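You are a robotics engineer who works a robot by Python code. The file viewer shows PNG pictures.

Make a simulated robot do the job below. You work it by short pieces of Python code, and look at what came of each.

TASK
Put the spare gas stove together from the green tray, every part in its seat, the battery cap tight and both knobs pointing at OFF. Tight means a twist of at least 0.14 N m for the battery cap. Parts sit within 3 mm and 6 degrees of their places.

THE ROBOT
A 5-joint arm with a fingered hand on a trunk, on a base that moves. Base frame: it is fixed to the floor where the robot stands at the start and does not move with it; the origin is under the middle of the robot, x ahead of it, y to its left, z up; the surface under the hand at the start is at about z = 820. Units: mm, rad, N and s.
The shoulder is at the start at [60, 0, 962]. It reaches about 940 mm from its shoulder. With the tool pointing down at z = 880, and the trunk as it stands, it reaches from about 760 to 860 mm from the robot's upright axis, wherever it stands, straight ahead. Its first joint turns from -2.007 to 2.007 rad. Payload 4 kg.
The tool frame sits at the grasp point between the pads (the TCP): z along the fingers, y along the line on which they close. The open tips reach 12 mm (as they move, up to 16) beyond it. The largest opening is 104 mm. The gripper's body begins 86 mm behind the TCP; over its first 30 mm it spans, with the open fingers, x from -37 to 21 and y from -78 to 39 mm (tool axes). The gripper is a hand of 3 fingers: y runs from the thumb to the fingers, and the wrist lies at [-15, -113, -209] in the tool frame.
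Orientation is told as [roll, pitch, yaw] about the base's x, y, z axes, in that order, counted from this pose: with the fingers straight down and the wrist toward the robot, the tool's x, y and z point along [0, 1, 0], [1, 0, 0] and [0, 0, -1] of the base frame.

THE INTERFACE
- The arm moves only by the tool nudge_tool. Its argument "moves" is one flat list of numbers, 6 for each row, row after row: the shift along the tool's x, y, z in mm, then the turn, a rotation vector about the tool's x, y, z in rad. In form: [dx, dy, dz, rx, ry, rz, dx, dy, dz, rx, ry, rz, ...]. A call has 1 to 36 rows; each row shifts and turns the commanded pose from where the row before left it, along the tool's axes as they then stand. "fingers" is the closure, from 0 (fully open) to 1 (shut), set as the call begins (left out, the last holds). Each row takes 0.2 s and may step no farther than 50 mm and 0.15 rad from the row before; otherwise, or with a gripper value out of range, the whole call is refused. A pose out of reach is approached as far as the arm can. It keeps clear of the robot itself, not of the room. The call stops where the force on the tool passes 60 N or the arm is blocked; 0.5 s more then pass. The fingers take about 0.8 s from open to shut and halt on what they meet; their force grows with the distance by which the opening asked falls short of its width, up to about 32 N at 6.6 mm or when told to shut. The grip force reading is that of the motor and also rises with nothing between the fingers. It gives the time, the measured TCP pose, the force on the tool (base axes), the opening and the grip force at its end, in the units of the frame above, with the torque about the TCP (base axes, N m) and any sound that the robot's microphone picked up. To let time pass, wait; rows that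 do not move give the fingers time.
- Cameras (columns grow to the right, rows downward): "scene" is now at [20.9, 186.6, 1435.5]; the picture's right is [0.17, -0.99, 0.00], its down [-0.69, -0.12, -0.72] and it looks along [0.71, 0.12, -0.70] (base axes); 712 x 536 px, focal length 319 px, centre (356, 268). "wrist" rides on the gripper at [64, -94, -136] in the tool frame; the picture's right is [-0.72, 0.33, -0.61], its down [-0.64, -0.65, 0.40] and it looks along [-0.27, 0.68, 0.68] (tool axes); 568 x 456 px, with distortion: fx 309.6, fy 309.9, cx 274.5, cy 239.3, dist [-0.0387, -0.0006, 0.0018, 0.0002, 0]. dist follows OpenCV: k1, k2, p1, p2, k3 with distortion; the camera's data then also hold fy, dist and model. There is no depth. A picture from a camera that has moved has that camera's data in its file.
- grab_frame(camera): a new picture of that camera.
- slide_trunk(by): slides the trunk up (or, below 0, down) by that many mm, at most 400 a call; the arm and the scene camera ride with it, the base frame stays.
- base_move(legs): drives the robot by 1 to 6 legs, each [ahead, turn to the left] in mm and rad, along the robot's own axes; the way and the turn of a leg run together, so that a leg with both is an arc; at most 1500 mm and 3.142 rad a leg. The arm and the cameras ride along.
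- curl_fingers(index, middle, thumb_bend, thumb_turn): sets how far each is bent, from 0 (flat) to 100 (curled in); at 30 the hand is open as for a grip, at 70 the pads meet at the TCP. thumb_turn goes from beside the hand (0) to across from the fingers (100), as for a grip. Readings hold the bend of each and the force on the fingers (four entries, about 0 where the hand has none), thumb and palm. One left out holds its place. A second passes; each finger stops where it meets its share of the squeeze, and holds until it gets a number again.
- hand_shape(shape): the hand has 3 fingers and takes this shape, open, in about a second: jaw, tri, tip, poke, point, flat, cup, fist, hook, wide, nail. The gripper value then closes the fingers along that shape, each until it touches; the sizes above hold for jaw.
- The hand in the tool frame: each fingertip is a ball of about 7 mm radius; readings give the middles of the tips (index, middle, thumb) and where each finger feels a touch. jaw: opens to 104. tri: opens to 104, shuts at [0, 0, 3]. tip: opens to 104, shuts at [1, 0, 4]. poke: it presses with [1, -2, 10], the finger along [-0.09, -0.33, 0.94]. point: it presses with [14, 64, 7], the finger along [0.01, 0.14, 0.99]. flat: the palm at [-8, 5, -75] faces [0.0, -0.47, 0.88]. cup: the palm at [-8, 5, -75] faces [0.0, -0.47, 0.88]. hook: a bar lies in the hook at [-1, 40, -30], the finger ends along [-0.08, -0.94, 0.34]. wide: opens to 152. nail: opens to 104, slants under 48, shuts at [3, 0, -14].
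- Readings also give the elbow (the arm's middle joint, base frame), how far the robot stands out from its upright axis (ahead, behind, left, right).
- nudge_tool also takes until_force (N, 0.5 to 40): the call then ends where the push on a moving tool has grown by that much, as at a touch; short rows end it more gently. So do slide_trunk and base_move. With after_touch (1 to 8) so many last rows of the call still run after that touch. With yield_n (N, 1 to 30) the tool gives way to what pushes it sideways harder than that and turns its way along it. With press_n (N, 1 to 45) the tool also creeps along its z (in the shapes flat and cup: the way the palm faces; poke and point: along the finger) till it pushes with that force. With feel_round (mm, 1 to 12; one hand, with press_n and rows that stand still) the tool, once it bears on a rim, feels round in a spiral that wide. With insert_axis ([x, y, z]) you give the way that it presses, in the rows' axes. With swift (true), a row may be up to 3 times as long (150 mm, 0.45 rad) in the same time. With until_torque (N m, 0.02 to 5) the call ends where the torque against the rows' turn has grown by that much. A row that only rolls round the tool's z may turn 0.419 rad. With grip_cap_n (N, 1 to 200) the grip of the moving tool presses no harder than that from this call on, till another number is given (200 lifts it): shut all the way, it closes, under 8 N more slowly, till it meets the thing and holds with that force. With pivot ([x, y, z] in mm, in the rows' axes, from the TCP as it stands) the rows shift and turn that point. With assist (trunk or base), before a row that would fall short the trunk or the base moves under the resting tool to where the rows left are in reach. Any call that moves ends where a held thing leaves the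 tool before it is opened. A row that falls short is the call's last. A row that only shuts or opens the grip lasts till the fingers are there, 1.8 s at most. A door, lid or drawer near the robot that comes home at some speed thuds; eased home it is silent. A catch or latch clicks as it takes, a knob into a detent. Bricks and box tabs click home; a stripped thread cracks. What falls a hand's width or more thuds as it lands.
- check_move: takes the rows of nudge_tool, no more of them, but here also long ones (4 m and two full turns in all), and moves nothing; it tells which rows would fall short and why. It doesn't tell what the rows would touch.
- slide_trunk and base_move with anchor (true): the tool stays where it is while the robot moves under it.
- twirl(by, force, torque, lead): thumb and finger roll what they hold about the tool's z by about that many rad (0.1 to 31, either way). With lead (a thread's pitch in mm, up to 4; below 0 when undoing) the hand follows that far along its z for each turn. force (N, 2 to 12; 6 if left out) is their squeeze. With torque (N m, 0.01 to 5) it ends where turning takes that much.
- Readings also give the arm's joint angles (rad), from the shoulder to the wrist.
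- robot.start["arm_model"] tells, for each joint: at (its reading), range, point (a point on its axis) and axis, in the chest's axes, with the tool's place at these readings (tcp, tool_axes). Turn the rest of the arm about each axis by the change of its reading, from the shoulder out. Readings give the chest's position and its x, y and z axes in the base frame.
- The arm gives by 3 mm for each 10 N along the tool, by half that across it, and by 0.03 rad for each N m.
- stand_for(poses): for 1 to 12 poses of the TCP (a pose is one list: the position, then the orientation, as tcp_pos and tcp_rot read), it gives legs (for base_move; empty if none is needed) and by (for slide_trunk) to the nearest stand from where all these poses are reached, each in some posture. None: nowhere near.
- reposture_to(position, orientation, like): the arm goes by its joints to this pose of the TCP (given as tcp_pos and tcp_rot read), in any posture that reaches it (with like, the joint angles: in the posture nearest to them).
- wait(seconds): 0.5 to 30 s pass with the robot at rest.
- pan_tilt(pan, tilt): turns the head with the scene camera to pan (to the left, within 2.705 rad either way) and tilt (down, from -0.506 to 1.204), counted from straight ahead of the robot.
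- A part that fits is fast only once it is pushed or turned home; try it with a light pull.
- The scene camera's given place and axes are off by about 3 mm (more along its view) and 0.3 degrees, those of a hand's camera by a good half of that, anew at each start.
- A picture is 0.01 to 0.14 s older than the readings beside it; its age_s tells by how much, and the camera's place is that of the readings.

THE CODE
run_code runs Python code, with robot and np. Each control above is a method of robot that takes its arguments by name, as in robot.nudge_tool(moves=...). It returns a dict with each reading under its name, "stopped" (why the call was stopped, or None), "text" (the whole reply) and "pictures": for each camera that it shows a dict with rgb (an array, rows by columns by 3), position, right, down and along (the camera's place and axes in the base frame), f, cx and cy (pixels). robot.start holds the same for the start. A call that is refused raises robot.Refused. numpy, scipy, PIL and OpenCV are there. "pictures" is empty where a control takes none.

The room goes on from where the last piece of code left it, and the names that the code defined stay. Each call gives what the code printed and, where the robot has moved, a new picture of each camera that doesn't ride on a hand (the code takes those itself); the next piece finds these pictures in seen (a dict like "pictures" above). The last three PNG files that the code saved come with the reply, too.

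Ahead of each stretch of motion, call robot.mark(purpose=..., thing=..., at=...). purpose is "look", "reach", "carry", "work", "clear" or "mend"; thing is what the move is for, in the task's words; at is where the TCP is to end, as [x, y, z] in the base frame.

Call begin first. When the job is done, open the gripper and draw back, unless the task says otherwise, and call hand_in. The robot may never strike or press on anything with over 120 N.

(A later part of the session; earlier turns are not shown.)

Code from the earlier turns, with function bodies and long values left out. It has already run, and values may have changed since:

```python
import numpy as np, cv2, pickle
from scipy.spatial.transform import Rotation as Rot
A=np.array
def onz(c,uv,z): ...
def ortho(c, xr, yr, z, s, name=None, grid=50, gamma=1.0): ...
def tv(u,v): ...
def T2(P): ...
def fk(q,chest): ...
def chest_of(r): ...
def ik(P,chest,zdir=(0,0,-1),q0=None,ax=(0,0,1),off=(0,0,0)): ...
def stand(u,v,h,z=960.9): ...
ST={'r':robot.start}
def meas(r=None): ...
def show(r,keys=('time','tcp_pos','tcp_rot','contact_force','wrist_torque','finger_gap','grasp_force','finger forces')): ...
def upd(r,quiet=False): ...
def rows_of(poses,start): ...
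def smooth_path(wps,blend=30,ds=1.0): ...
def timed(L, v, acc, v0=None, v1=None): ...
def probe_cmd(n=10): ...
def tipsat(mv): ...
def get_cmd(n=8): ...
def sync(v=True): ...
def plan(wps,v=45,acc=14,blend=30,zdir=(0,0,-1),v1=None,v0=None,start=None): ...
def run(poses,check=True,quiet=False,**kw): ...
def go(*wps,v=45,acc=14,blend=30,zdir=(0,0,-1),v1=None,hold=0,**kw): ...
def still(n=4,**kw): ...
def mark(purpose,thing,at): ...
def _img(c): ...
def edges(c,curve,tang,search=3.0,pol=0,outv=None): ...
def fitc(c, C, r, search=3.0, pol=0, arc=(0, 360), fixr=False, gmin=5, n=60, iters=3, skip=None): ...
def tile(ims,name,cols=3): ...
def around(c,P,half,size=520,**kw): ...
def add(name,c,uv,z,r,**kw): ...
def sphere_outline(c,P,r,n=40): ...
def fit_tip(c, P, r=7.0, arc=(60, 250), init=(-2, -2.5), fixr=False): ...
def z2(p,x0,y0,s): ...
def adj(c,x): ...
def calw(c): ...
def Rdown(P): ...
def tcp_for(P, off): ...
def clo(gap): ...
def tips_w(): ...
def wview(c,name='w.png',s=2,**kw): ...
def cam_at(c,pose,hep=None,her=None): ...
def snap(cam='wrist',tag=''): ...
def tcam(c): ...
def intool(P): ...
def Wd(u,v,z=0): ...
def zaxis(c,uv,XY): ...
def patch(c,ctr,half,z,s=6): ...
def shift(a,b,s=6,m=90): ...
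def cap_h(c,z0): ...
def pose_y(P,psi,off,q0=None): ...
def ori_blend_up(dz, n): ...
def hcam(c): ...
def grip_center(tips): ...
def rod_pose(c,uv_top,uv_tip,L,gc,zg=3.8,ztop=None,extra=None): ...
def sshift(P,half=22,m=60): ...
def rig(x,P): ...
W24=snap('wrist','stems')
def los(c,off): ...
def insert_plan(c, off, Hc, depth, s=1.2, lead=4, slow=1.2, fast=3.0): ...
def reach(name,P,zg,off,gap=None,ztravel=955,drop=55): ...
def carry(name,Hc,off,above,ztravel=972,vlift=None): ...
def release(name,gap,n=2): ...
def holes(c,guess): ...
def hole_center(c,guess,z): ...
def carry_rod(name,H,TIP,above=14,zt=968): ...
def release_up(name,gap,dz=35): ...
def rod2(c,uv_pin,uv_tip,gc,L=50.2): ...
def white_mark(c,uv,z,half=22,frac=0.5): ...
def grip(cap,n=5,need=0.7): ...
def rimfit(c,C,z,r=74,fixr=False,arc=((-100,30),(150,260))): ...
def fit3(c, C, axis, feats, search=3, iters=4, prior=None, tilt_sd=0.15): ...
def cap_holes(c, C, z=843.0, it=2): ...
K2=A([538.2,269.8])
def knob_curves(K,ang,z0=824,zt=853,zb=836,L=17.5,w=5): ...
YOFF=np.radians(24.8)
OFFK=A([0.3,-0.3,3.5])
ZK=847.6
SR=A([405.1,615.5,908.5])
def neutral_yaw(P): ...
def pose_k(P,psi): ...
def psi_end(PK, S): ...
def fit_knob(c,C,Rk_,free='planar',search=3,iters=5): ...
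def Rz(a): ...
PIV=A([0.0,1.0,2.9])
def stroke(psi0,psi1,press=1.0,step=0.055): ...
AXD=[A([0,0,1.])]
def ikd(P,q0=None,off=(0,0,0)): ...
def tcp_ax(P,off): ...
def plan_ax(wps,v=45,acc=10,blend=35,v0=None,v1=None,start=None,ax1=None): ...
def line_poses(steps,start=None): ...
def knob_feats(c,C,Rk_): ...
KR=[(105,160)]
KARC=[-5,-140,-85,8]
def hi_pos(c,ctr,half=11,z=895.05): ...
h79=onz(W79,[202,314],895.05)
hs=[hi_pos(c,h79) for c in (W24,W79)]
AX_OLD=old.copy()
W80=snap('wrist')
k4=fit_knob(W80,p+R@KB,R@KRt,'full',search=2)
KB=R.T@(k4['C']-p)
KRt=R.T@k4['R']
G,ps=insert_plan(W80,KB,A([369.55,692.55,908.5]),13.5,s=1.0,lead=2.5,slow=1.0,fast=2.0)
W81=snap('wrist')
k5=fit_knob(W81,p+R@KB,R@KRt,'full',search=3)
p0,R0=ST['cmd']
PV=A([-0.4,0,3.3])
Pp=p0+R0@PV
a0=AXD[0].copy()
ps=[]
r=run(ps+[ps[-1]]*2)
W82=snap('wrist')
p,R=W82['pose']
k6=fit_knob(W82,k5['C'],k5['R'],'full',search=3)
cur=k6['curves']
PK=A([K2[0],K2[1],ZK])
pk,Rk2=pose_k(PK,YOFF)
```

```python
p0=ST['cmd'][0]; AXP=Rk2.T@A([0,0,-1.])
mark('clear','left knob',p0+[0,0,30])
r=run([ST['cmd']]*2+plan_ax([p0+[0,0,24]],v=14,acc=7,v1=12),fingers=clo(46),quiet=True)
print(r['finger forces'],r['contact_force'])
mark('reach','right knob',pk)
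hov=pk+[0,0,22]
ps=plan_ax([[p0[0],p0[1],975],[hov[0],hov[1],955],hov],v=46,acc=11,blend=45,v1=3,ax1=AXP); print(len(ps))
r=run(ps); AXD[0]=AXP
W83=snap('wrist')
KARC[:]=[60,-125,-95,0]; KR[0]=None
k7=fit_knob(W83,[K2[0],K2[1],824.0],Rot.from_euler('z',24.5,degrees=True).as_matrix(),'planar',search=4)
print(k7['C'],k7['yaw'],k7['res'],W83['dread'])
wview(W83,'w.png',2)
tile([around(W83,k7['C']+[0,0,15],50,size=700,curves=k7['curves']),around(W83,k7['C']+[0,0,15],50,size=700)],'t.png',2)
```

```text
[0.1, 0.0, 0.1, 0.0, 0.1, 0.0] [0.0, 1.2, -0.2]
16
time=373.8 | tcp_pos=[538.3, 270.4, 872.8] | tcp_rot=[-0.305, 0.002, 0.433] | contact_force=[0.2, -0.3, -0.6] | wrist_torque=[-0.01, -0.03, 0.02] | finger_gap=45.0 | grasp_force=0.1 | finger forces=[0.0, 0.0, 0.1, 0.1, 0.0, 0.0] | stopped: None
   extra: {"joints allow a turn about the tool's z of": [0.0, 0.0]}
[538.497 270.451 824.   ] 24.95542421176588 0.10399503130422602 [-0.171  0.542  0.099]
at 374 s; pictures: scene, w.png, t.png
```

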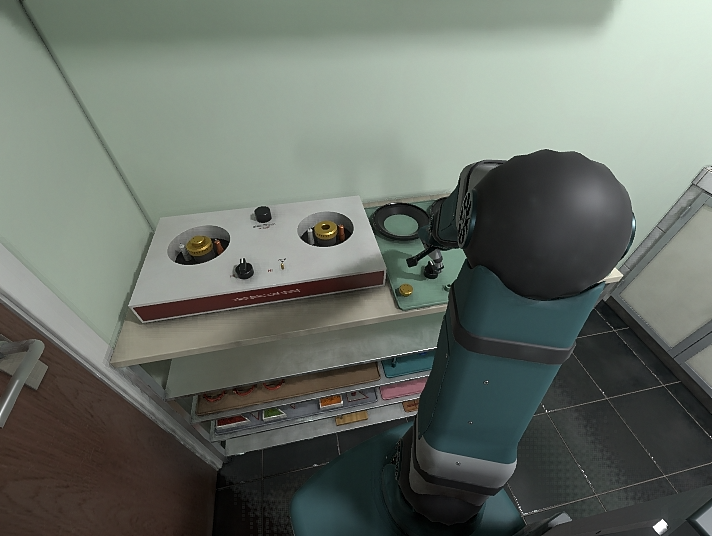

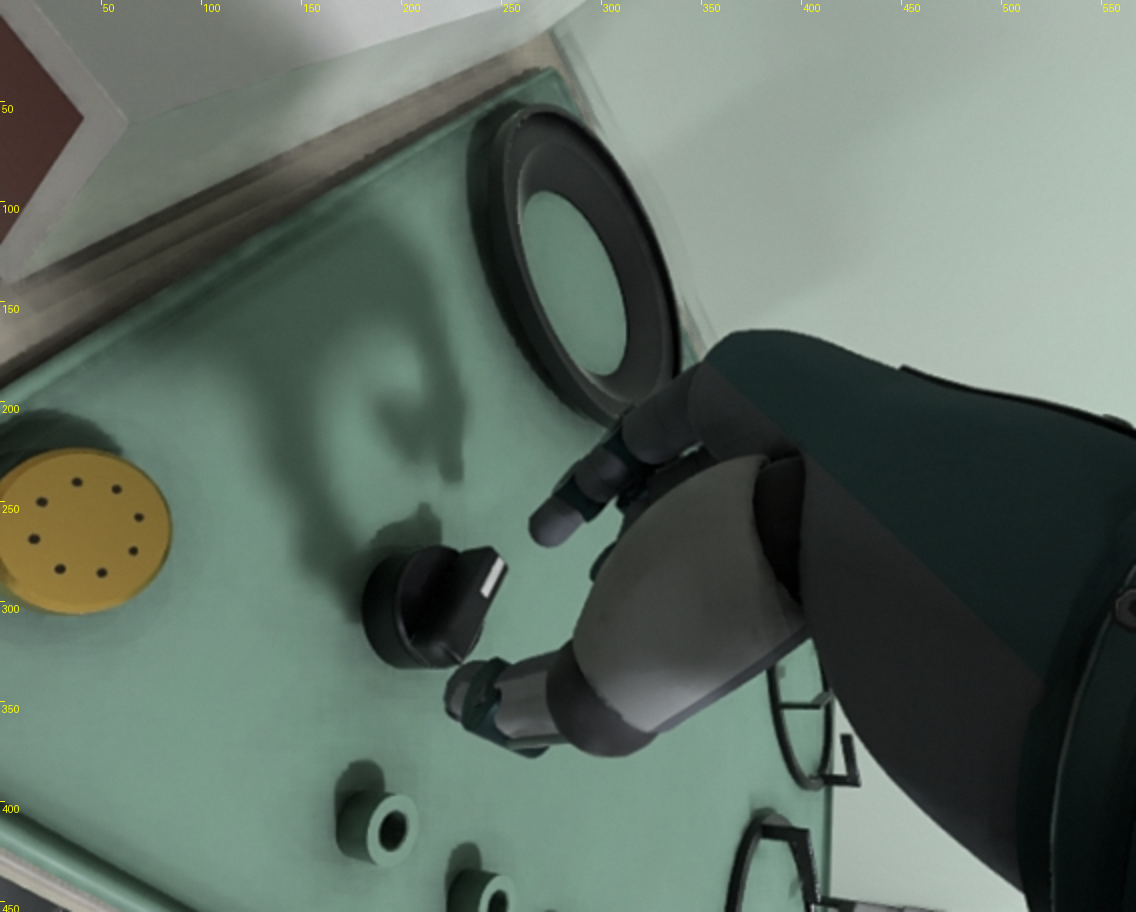

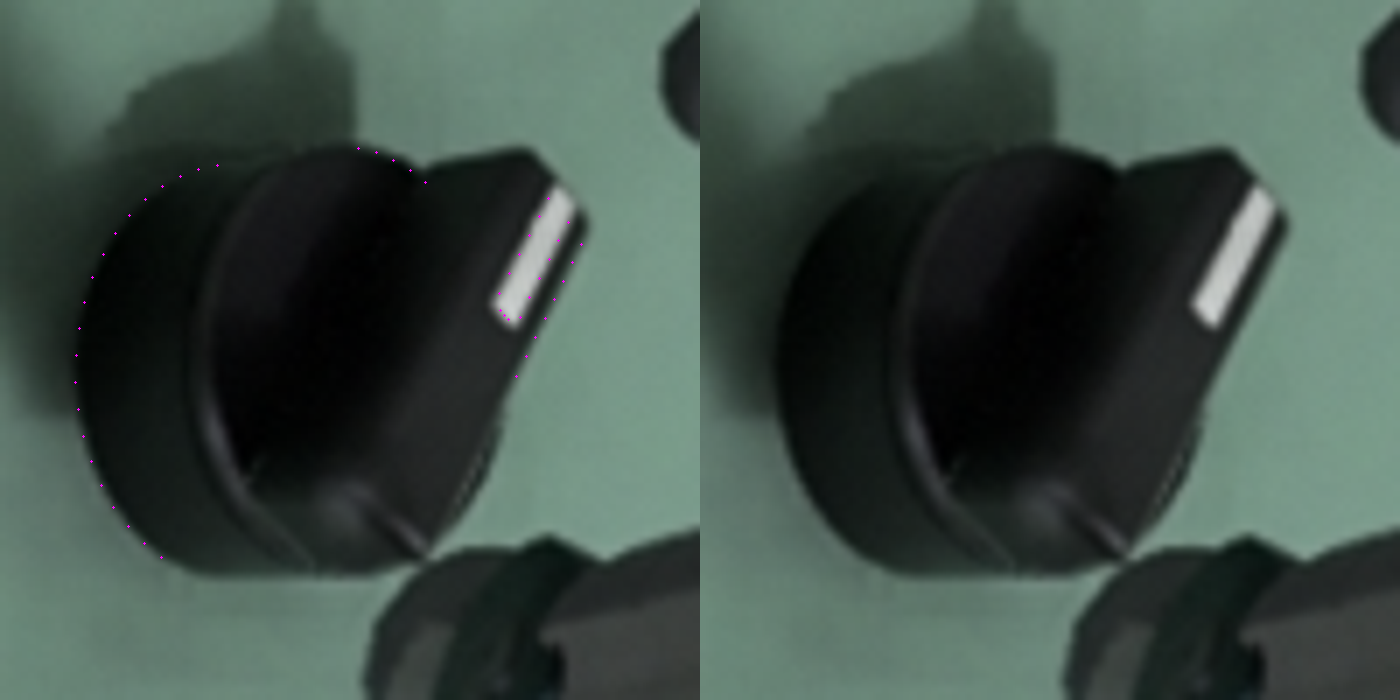

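```python
dp=W83['pose'][0]-ST['cmd'][0]; print(dp)
PK2=A([k7['C'][0],k7['C'][1],846.6])-[dp[0],dp[1],0]
pk,Rk2=pose_k(PK2,np.radians(24.9)); AXP=Rk2.T@A([0,0,-1.])
ps=plan_ax([pk],v=8,acc=4,v1=2,ax1=AXP); AXD[0]=AXP
r=run(ps,quiet=True)
r=grip(7,n=5)
W84=snap('wrist'); p,R=W84['pose']
k8=fit_knob(W84,k7['C'],k7['R'],'planar',search=3)
print(k8['C'],k8['yaw'],k8['res'],R.T@(k8['C']-p),W84['dread'])
tile([around(W84,k8['C']+[0,0,15],50,size=700,curves=k8['curves']),around(W84,k8['C']+[0,0,15],50,size=700)],'t.png',2)
```

```text
[ 0.229  0.021 -0.017]
time=376.9 | tcp_pos=[538.3, 271.9, 849.4] | tcp_rot=[-0.305, 0.002, 0.433] | contact_force=[-0.4, -0.1, 0.4] | wrist_torque=[-0.02, -0.07, -0.01] | finger_gap=32.4 | grasp_force=7.2 | finger forces=[6.5, 0.0, 0.0, 0.0, 6.5, 0.0] | stopped: None
   extra: {'mean force': [0.09, 0.01, -0.01], 'touch': [[1.1, 18.9, 3.3], None, [0.4, -19.3, 3.4]], "joints allow a turn about the tool's z of": [0.0, 0.0]}
[[1.6, 23.5, 4.3], [-9.4, -3.9, -56.2], [0.5, -24.5, 2.5]] (array([23.01 , -1.003]), np.float64(32.53910471627976))
[538.929 270.403 824.   ] 25.051463526297137 0.08662360746058897 [ 7.3    0.691 25.345] [-1.197 -0.957 -0.511]
at 377 s; pictures: scene, t.png
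```

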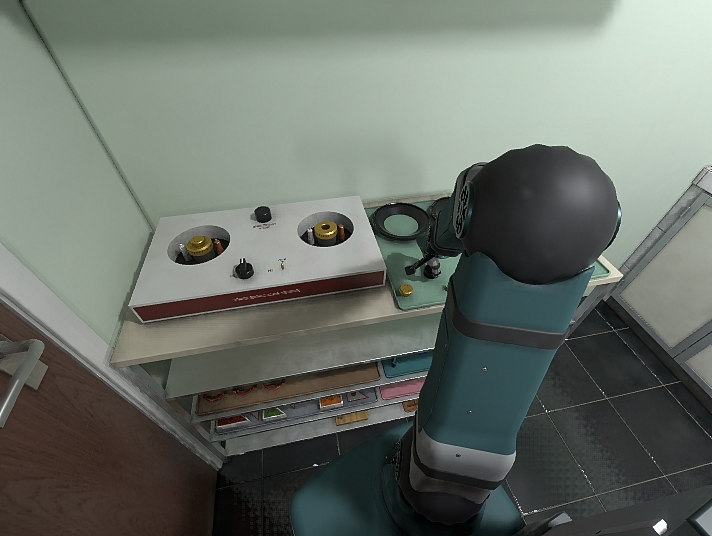

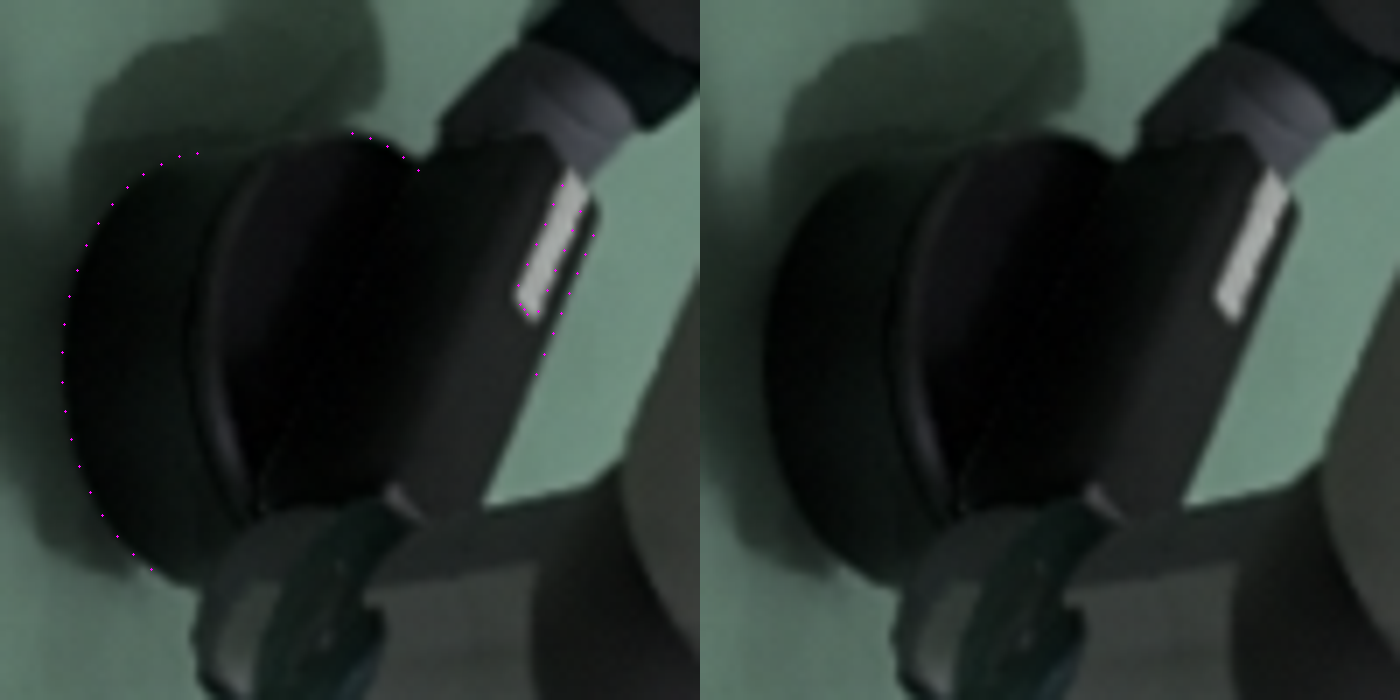

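```python
p0,R0=ST['cmd']; PKn=p0+R0@OFFK
pe=psi_end(PKn,SR); print(np.degrees(pe))
ps=stroke(np.radians(24.9),pe-np.radians(0.5),1.2); print(len(ps))
mark('work','right knob',ps[-1][0])
r=run(ps)
W85=snap('wrist'); p,R=W85['pose']
KARC[:]=[-5,-140,-85,8]; KR[0]=(105,160)
k9=fit_knob(W85,k8['C'],Rot.from_euler('z',pe).as_matrix(),'planar',search=5)
k9f=fit_knob(W85,k9['C'],k9['R'],'full',search=2)
for k_ in (k9,k9f): print(k_['C'],k_['yaw'],k_['tilt'],k_['res'],R.T@(k_['C']-p),W85['dread'])
tile([around(W85,k9['C']+[0,0,15],50,size=700,curves=k9f['curves']),around(W85,k9['C']+[0,0,15],50,size=700)],'t.png',2)
```

```text
-19.793519511530118
16
time=380.7 | tcp_pos=[538.1, 269.4, 848.1] | tcp_rot=[0.268, -0.002, -0.353] | contact_force=[1.1, 1.1, 1.3] | wrist_torque=[-0.03, 0.0, 0.04] | finger_gap=33.3 | grasp_force=7.3 | finger forces=[6.4, 0.1, 0.0, 0.0, 6.2, 0.1] | stopped: None
   extra: {'touch': [[-0.2, 19.2, 4.4], None, [1.4, -19.2, 3.0]], "joints allow a turn about the tool's z of": [0.0, 0.0]}
[539.747 272.186 824.   ] -23.312056026067168 [0. 0.] 0.344102571666243 [-3.976  0.789 24.607] [-1.546  0.027 -0.223]
[539.318 272.643 825.749] -21.45010789203455 [-2.197  0.286] 0.07890544309219934 [-3.241  0.228 22.996] [-1.546  0.027 -0.223]
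at 381 s; pictures: scene, t.png
```

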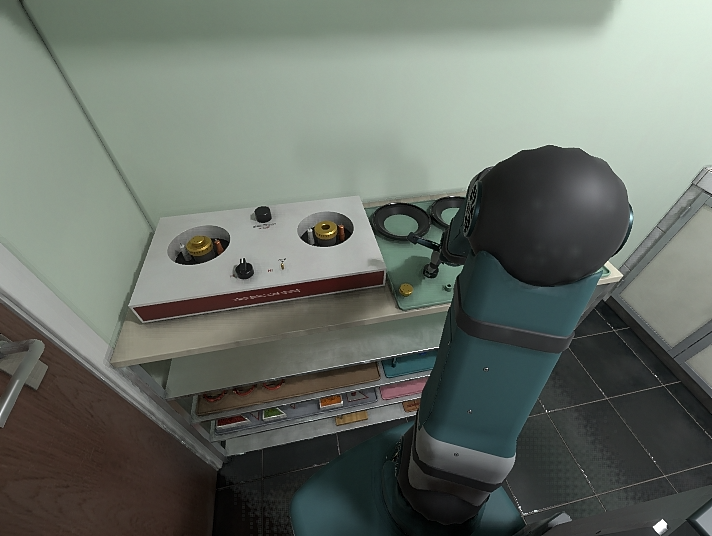

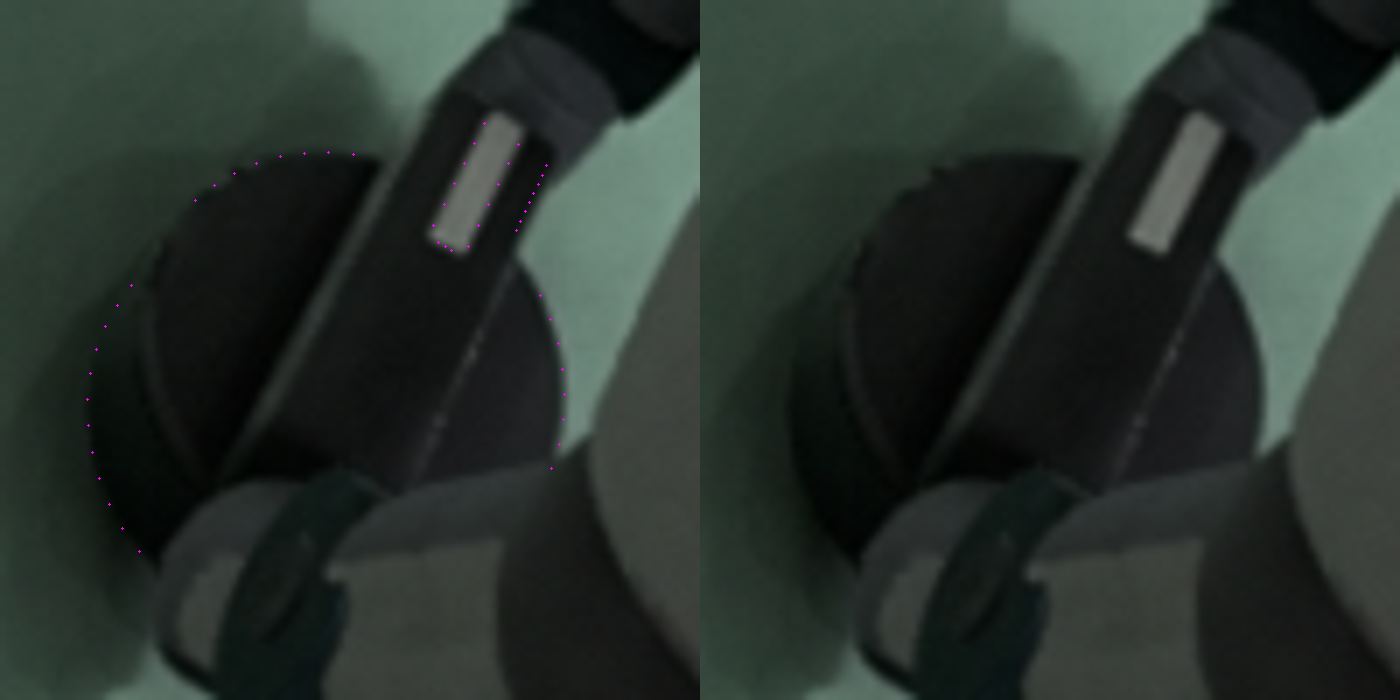

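```python
KB=R.T@(k9f['C']-p); KRt=R.T@k9f['R']
a=ST['cmd'][1].T@A([0,0,-1.]); print(a,-KRt[:,2])
for AX_ in (a,-KRt[:,2]):
    AXD[0]=AX_/np.linalg.norm(AX_); G,Rg=tcp_ax(A([SR[0],SR[1],908.5+9]),KB); Rk=Rg@KRt; print(G,np.degrees(np.arctan2(Rk[1,0],Rk[0,0])),np.degrees(Rk[:2,2]))
AXD[0]=a; G,Rg=tcp_ax(A([SR[0],SR[1],908.5+9]),KB); p0=ST['cmd'][0]
mark('carry','right knob',G-[0,0,20])
ps=plan_ax([[p0[0],p0[1],968],[G[0],G[1],968],G],v=42,acc=8,blend=40,v1=2.5); print(len(ps))
r=run(ps)
W86=snap('wrist'); p,R=W86['pose']
k10=fit_knob(W86,p+R@KB,R@KRt,'full',search=5); k10=fit_knob(W86,k10['C'],k10['R'],'full',search=2)
print(k10['C'],k10['yaw'],k10['tilt'],k10['res'],R.T@(k10['C']-p),W86['dread'])
wview(W86,'w.png',2)
tile([around(W86,k10['C']+[0,0,5],70,size=800,curves=k10['curves']),around(W86,k10['C']+[0,0,5],70,size=800)],'t.png',2)
```

```text
[-0.266 -0.     0.964] [-0.257  0.038  0.966]
[406.112 612.662 940.528] 22.72512492312365 [-1.773 -1.38 ]
[406.812 613.208 940.547] 22.429258497233505 [-0. -0.]
17
time=384.5 | tcp_pos=[407.0, 611.6, 939.6] | tcp_rot=[0.271, 0.001, 0.415] | contact_force=[-0.4, -0.8, 0.1] | wrist_torque=[0.01, -0.02, 0.0] | finger_gap=34.4 | grasp_force=7.7 | finger forces=[5.8, 0.0, 0.0, 0.1, 5.7, 0.1] | stopped: None
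   extra: {'touch': [[-0.1, 18.7, 4.0], None, [0.1, -19.5, 3.5]], "joints allow a turn about the tool's z of": [0.0, 0.0]}
[403.946 617.539 917.511] 22.31180637592172 [  2.402 -10.571] 0.11264955735382895 [-0.322  0.416 23.866] [-1.679 -0.988 -0.649]
at 385 s; pictures: scene, w.png, t.png
```

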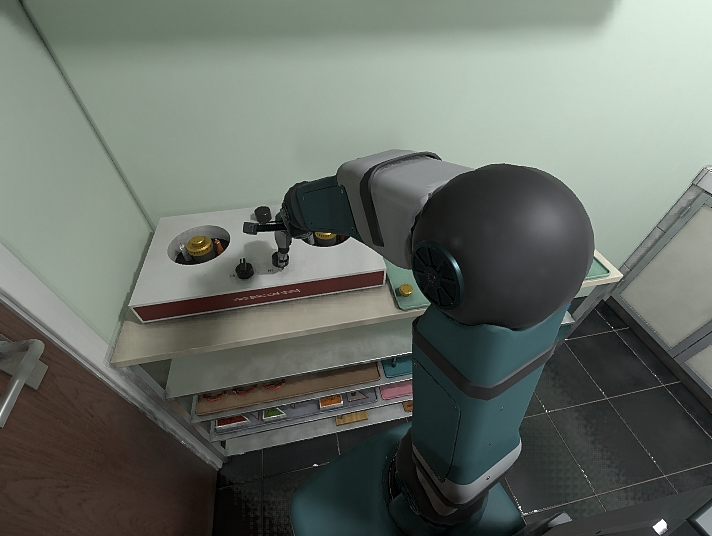

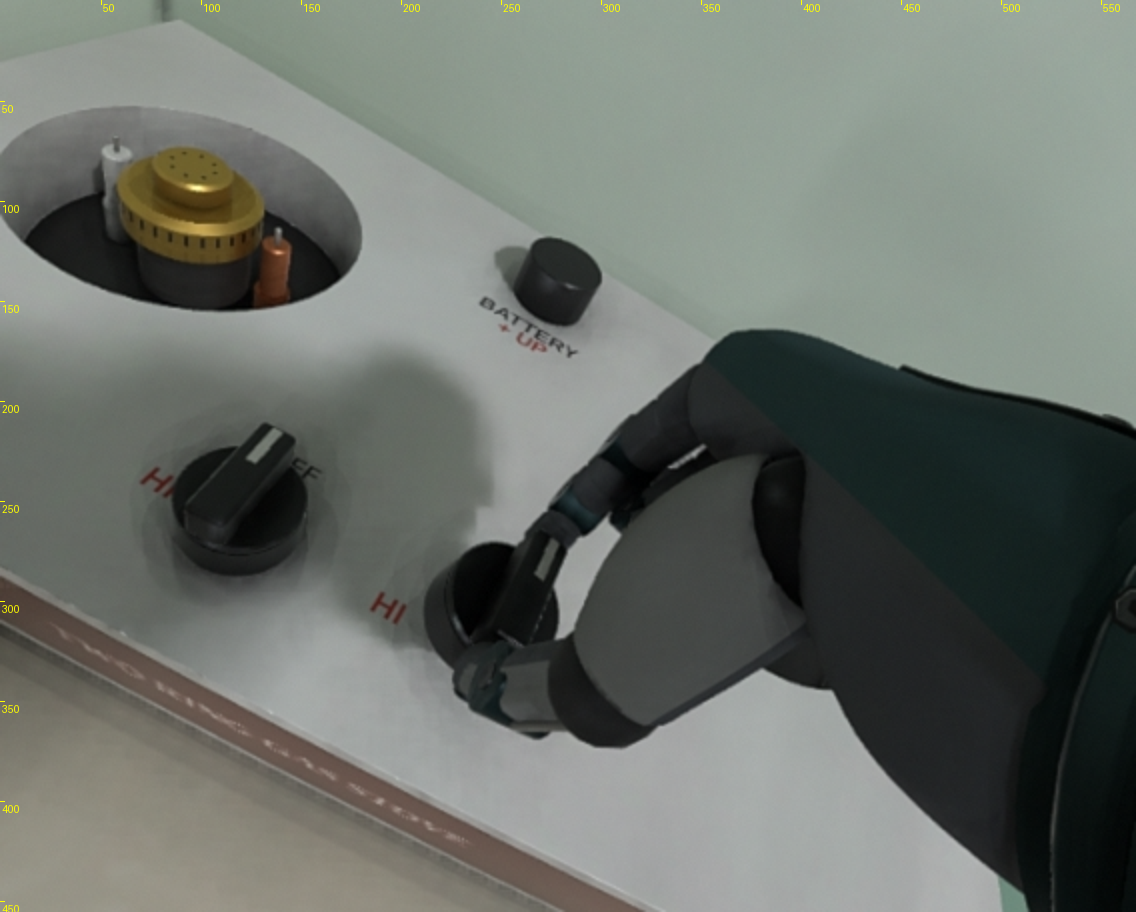

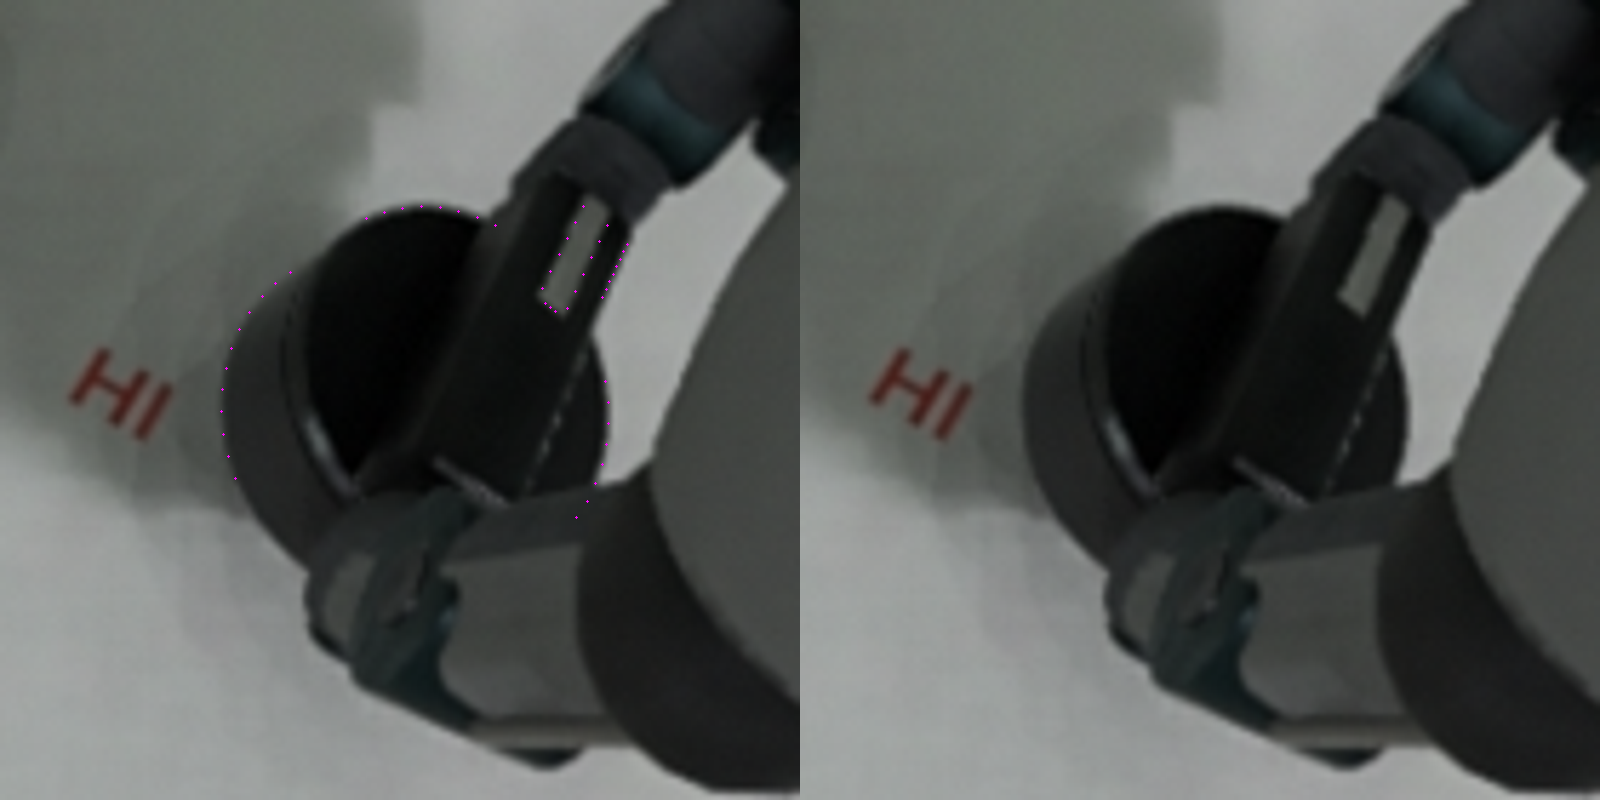

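```python
hR=onz(W86,[194,304],895.05); hsR=[hi_pos(c,hR) for c in (W24,W86)]; print(hsR,hsR[1]-hsR[0])
sv=(list(KARC),KR[0]); KARC[:]=[60,-130,-100,8]; KR[0]=None
kl=fit_knob(W86,[369.5,692,897.2],Rot.from_euler('z',25.5,degrees=True).as_matrix(),'planar',search=3); print(kl['C'],kl['yaw'],kl['res'])
klf=fit_knob(W86,kl['C'],kl['R'],'full',search=2); print(klf['C'],klf['yaw'],klf['tilt'],klf['res'])
print(white_mark(W86,[132,222],929))
KARC[:]=sv[0]; KR[0]=sv[1]
tile([around(W86,kl['C']+[0,0,15],50,size=700,curves=klf['curves']),ortho(W86,(330,440),(600,740),928.9,5)],'t.png',2)
KB=R.T@(k10['C']-p); KRt=R.T@k10['R']; AX_OLD=AXD[0].copy()
for f_ in (0,0.2,0.4,0.55,0.7,1):
    a=f_*-KRt[:,2]+(1-f_)*AX_OLD; AXD[0]=a/np.linalg.norm(a); G,Rg=tcp_ax(A([SR[0],SR[1],911.5]),KB); Rk=Rg@KRt; print(f_,G,np.degrees(np.arctan2(Rk[1,0],Rk[0,0])),np.degrees(Rk[:2,2]))
AXD[0]=AX_OLD
```

```text
[array([392.163, 641.356]), array([391.928, 641.147])] [-0.235 -0.209]
[368.868 690.769 897.2  ] 25.768452380930693 0.10898624506022245
[368.761 690.467 898.534] 26.91110986537883 [-1.005 -1.725] 0.06393288272916411
(array([382.159, 702.337, 929.   ]), np.float64(-15.45399155408557), array([20.309, 25.869]))
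0 [407.145 609.791 934.589] 22.06393230576429 [  2.293 -10.599]
0.2 [407.173 610.74  934.8  ] 24.686930539910495 [ 2.218 -8.413]
0.4 [407.13  611.695 934.979] 27.473511071843753 [ 1.965 -6.232]
0.55 [407.045 612.409 935.091] 29.66669934574979 [ 1.65  -4.616]
0.7 [406.912 613.116 935.183] 31.94311409155854 [ 1.219 -3.029]
1 [406.496 614.485 935.309] 36.717418249553035 [0. 0.]
at 385 s; pictures: t.png
```

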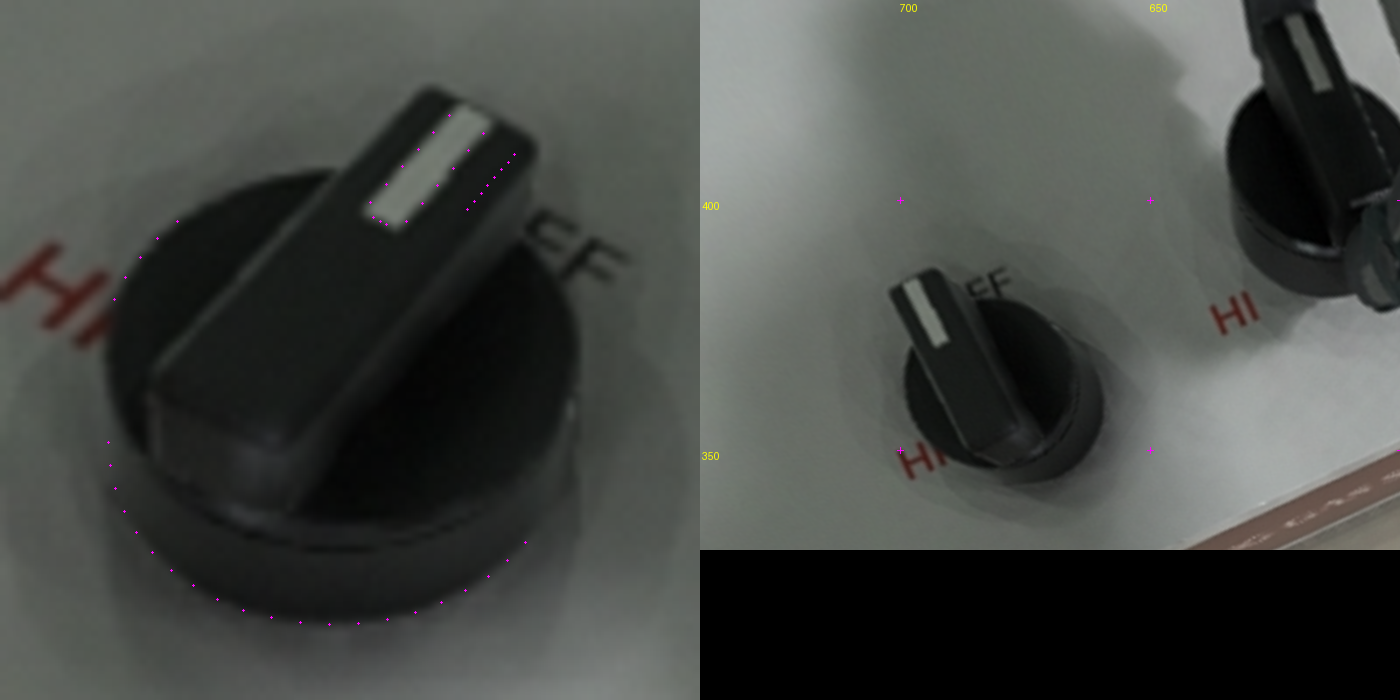

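```python
SRk=A([405.0,614.8,908.5]); sh=hsR[1]-hsR[0]; dp=p-ST['cmd'][0]
a=0.5*-KRt[:,2]+0.5*AX_OLD; AXD[0]=a/np.linalg.norm(a)
G,Rg=tcp_ax(SRk+[sh[0],sh[1],3.2]-dp,KB)
ps=plan_ax([G],v=2.5,acc=1.5); print(len(ps))
r=run(ps)
W87=snap('wrist'); p,R=W87['pose']
k11=fit_knob(W87,p+R@KB,R@KRt,'full',search=3); k11=fit_knob(W87,k11['C'],k11['R'],'full',search=2)
print(k11['C'],k11['yaw'],k11['tilt'],k11['res'],R.T@(k11['C']-p),W87['dread'])
sh=hi_pos(W87,hR)-hsR[0]; print(sh,SRk[:2]+sh)
tile([around(W87,k11['C']+[0,0,5],70,size=800,curves=k11['curves']),around(W87,k11['C']+[0,0,5],70,size=800)],'t.png',2)
```

```text
3
time=385.5 | tcp_pos=[406.6, 610.4, 934.0] | tcp_rot=[0.176, 0.02, 0.526] | contact_force=[0.1, 0.0, 0.1] | wrist_torque=[-0.01, -0.01, 0.02] | finger_gap=34.4 | grasp_force=7.1 | finger forces=[5.7, 0.0, 0.0, 0.1, 5.7, 0.1] | stopped: None
   extra: {'touch': [[0.9, 18.8, 3.8], None, [-0.2, -18.6, 3.3]], "joints allow a turn about the tool's z of": [0.0, 0.0]}
[404.457 614.875 912.126] 29.32179129926581 [ 1.697 -5.549] 0.16524311272617476 [-0.192  0.327 23.671] [-0.831 -1.228 -0.827]
[0.325 0.38 ] [405.325 615.18 ]
at 386 s; pictures: scene, t.png
```

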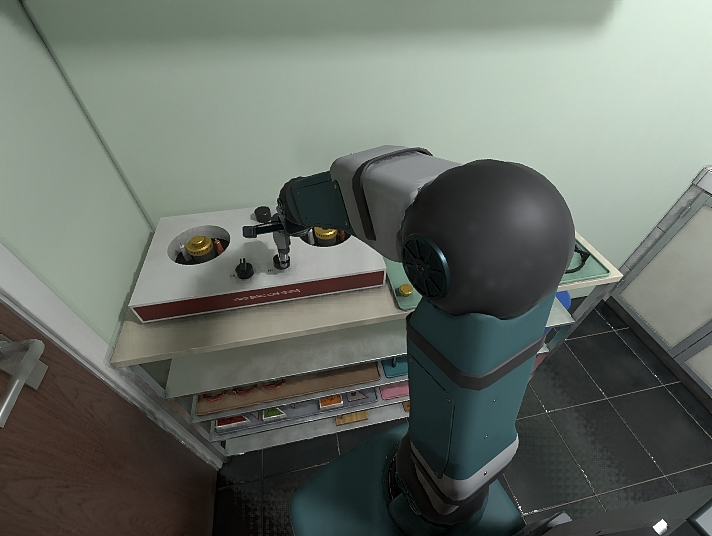

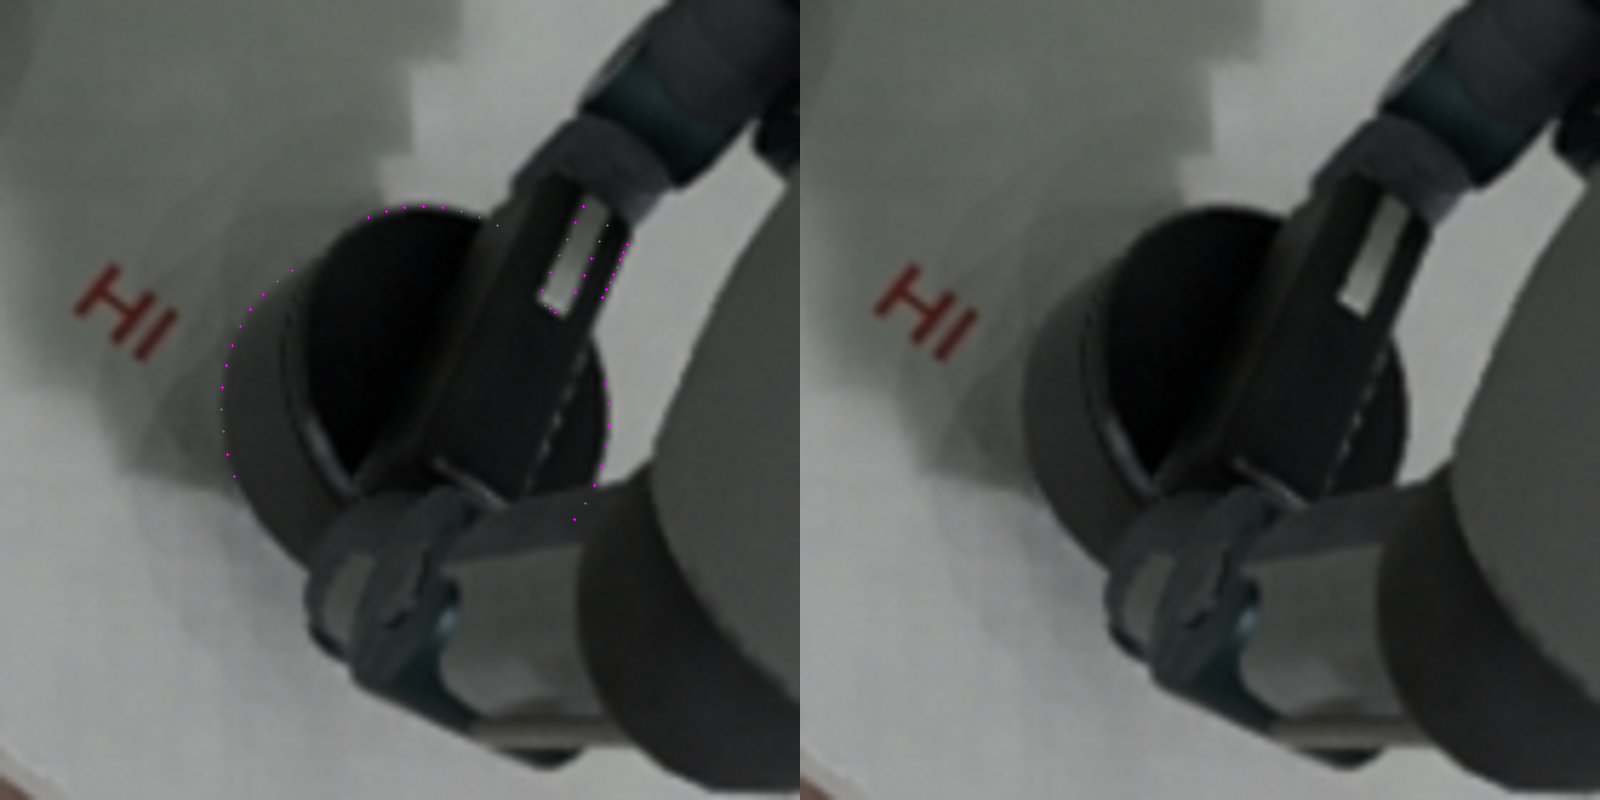

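```python
KB=R.T@(k11['C']-p); KRt=R.T@k11['R']; PV=A([0.3,0,3.4])
Hc=SRk+[sh[0],sh[1]+0.2,0]; d=Hc-k11['C']; p0,R0=ST['cmd']; P0=p0+R0@PV+d; l=los(W87,KB); print(d,l)
a0=AXD[0].copy(); a1=0.2*-KRt[:,2]+0.8*AX_OLD; a1/=np.linalg.norm(a1)
lat=-A([*np.radians(k11['tilt']),0])*20.5; print(lat)
seq=[(P0-2.2*l*[0.6,0.6,1],0),(P0-1.0*l*[0.6,0.6,1],0),(P0,0),(P0+0.9*l*[0.5,0.5,1],0),(P0+[0.15,0.05,-1.8],0),(P0+[0,0,-2.7]+0.1*lat,0.05)]
for f_,z_ in ((0.3,3.5),(0.55,4.3),(0.8,5.1),(1,6)): seq.append((P0+[0,0,-z_]+f_*lat,f_))
for z_ in (7.5,9,10,11,12,13,14,15): seq.append((P0+[0,0,-z_]+lat,1))
ps=[]
for P_,f_ in seq:
    a=a0*(1-f_)+a1*f_; AXD[0]=a/np.linalg.norm(a); ps.append(tcp_ax(P_,PV))
r=run(ps,until_force=3.5)
AXD[0]=ST['cmd'][1].T@A([0,0,-1.])
W88=snap('wrist'); p,R=W88['pose']
k12=fit_knob(W88,p+R@KB-lat,Rot.from_euler('z',25,degrees=True).as_matrix(),'full',search=4); k12=fit_knob(W88,k12['C'],k12['R'],'full',search=2)
print(k12['C'],k12['yaw'],k12['tilt'],k12['res'],R.T@(k12['C']-p),W88['dread'])
sh2=hi_pos(W88,hR)-hsR[0]; print(sh2,SRk[:2]+sh2)
tile([around(W88,k12['C']+[0,0,5],70,size=800,curves=k12['curves']),around(W88,k12['C']+[0,0,5],70,size=800)],'t.png',2)
```

```text
[ 0.868  0.504 -3.626] [ 0.571  0.102 -1.   ]
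[-0.607  1.985 -0.   ]
time=389.6 | tcp_pos=[406.8, 612.9, 920.6] | tcp_rot=[0.23, 0.009, 0.466] | contact_force=[-1.2, -0.8, 2.5] | wrist_torque=[-0.01, 0.03, -0.02] | finger_gap=36.2 | grasp_force=6.8 | finger forces=[5.3, 0.0, 0.0, 0.0, 7.0, 0.0] | stopped: stopped in row 18: the force on the tool changed by as much as was asked; the commanded pose now lies on the row's line, as far along as the tool got
   extra: {'touch': [[-0.4, 18.0, 3.0], None, [0.8, -20.8, 2.0]], "joints allow a turn about the tool's z of": [0.0, 0.0], 'heard': 'snap', 'stopped in row 18': "the force on the tool changed by as much as was asked; the commanded pose now lies on the row's line, as far along as the tool got"}
   aim [406.94 613.92 919.75] [ 0.053  0.02  -0.066]  meas-aim [-0.14 -1.02  0.85]  aim-tracked [-0.14 -0.44  3.25]
[404.934 615.042 898.002] 22.452864119064962 [-2.156  0.445] 0.09989238802982162 [-2.92  -0.578 22.255] [-0.529 -1.259 -1.59 ]
[0.522 0.462] [405.522 615.262]
at 390 s; pictures: scene, t.png
```

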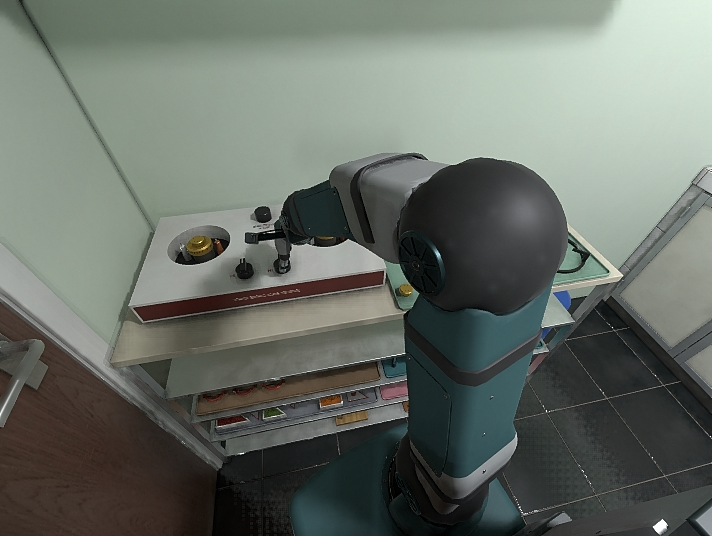

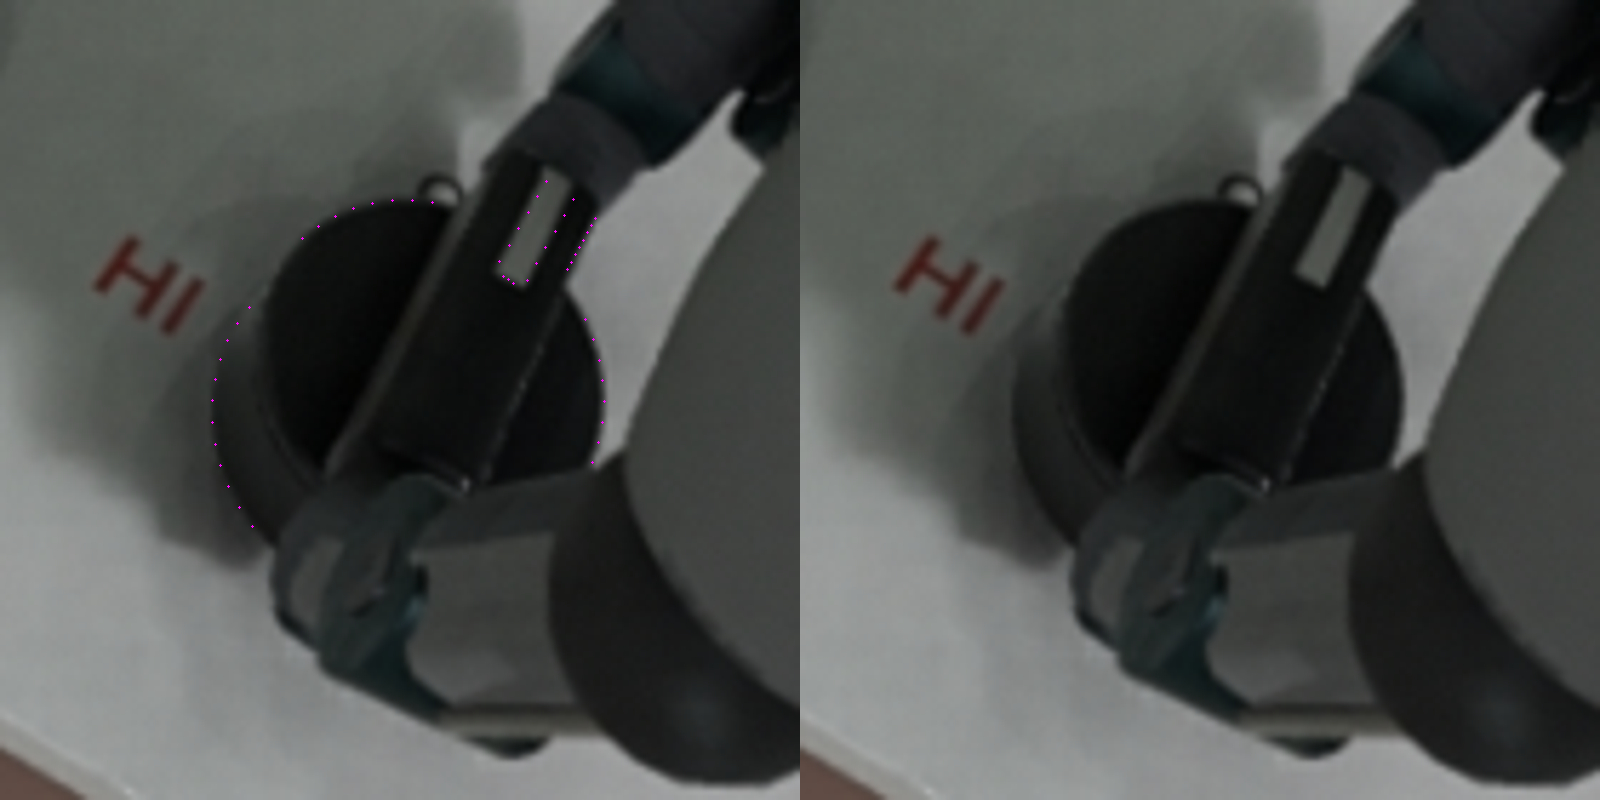

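```python
p0=ST['cmd'][0]
mark('clear','right knob',p0+[0,0,50])
r=run([ST['cmd']]*2+plan_ax([p0+[0,0,20],p0+[0,0,52]],v=18,acc=7,v1=8),fingers=clo(47),quiet=True)
print(r['finger forces'],r['contact_force'])
W89=snap('wrist'); wview(W89,'w.png',2)
ims=[ortho(W89,(340,450),(590,730),929.0,7)]
tile(ims,'t.png',1)
```

```text
[0.0, 0.0, 0.0, 0.0, 0.1, 0.1] [0.1, 0.8, -0.1]
at 392 s; pictures: scene, w.png, t.png
```

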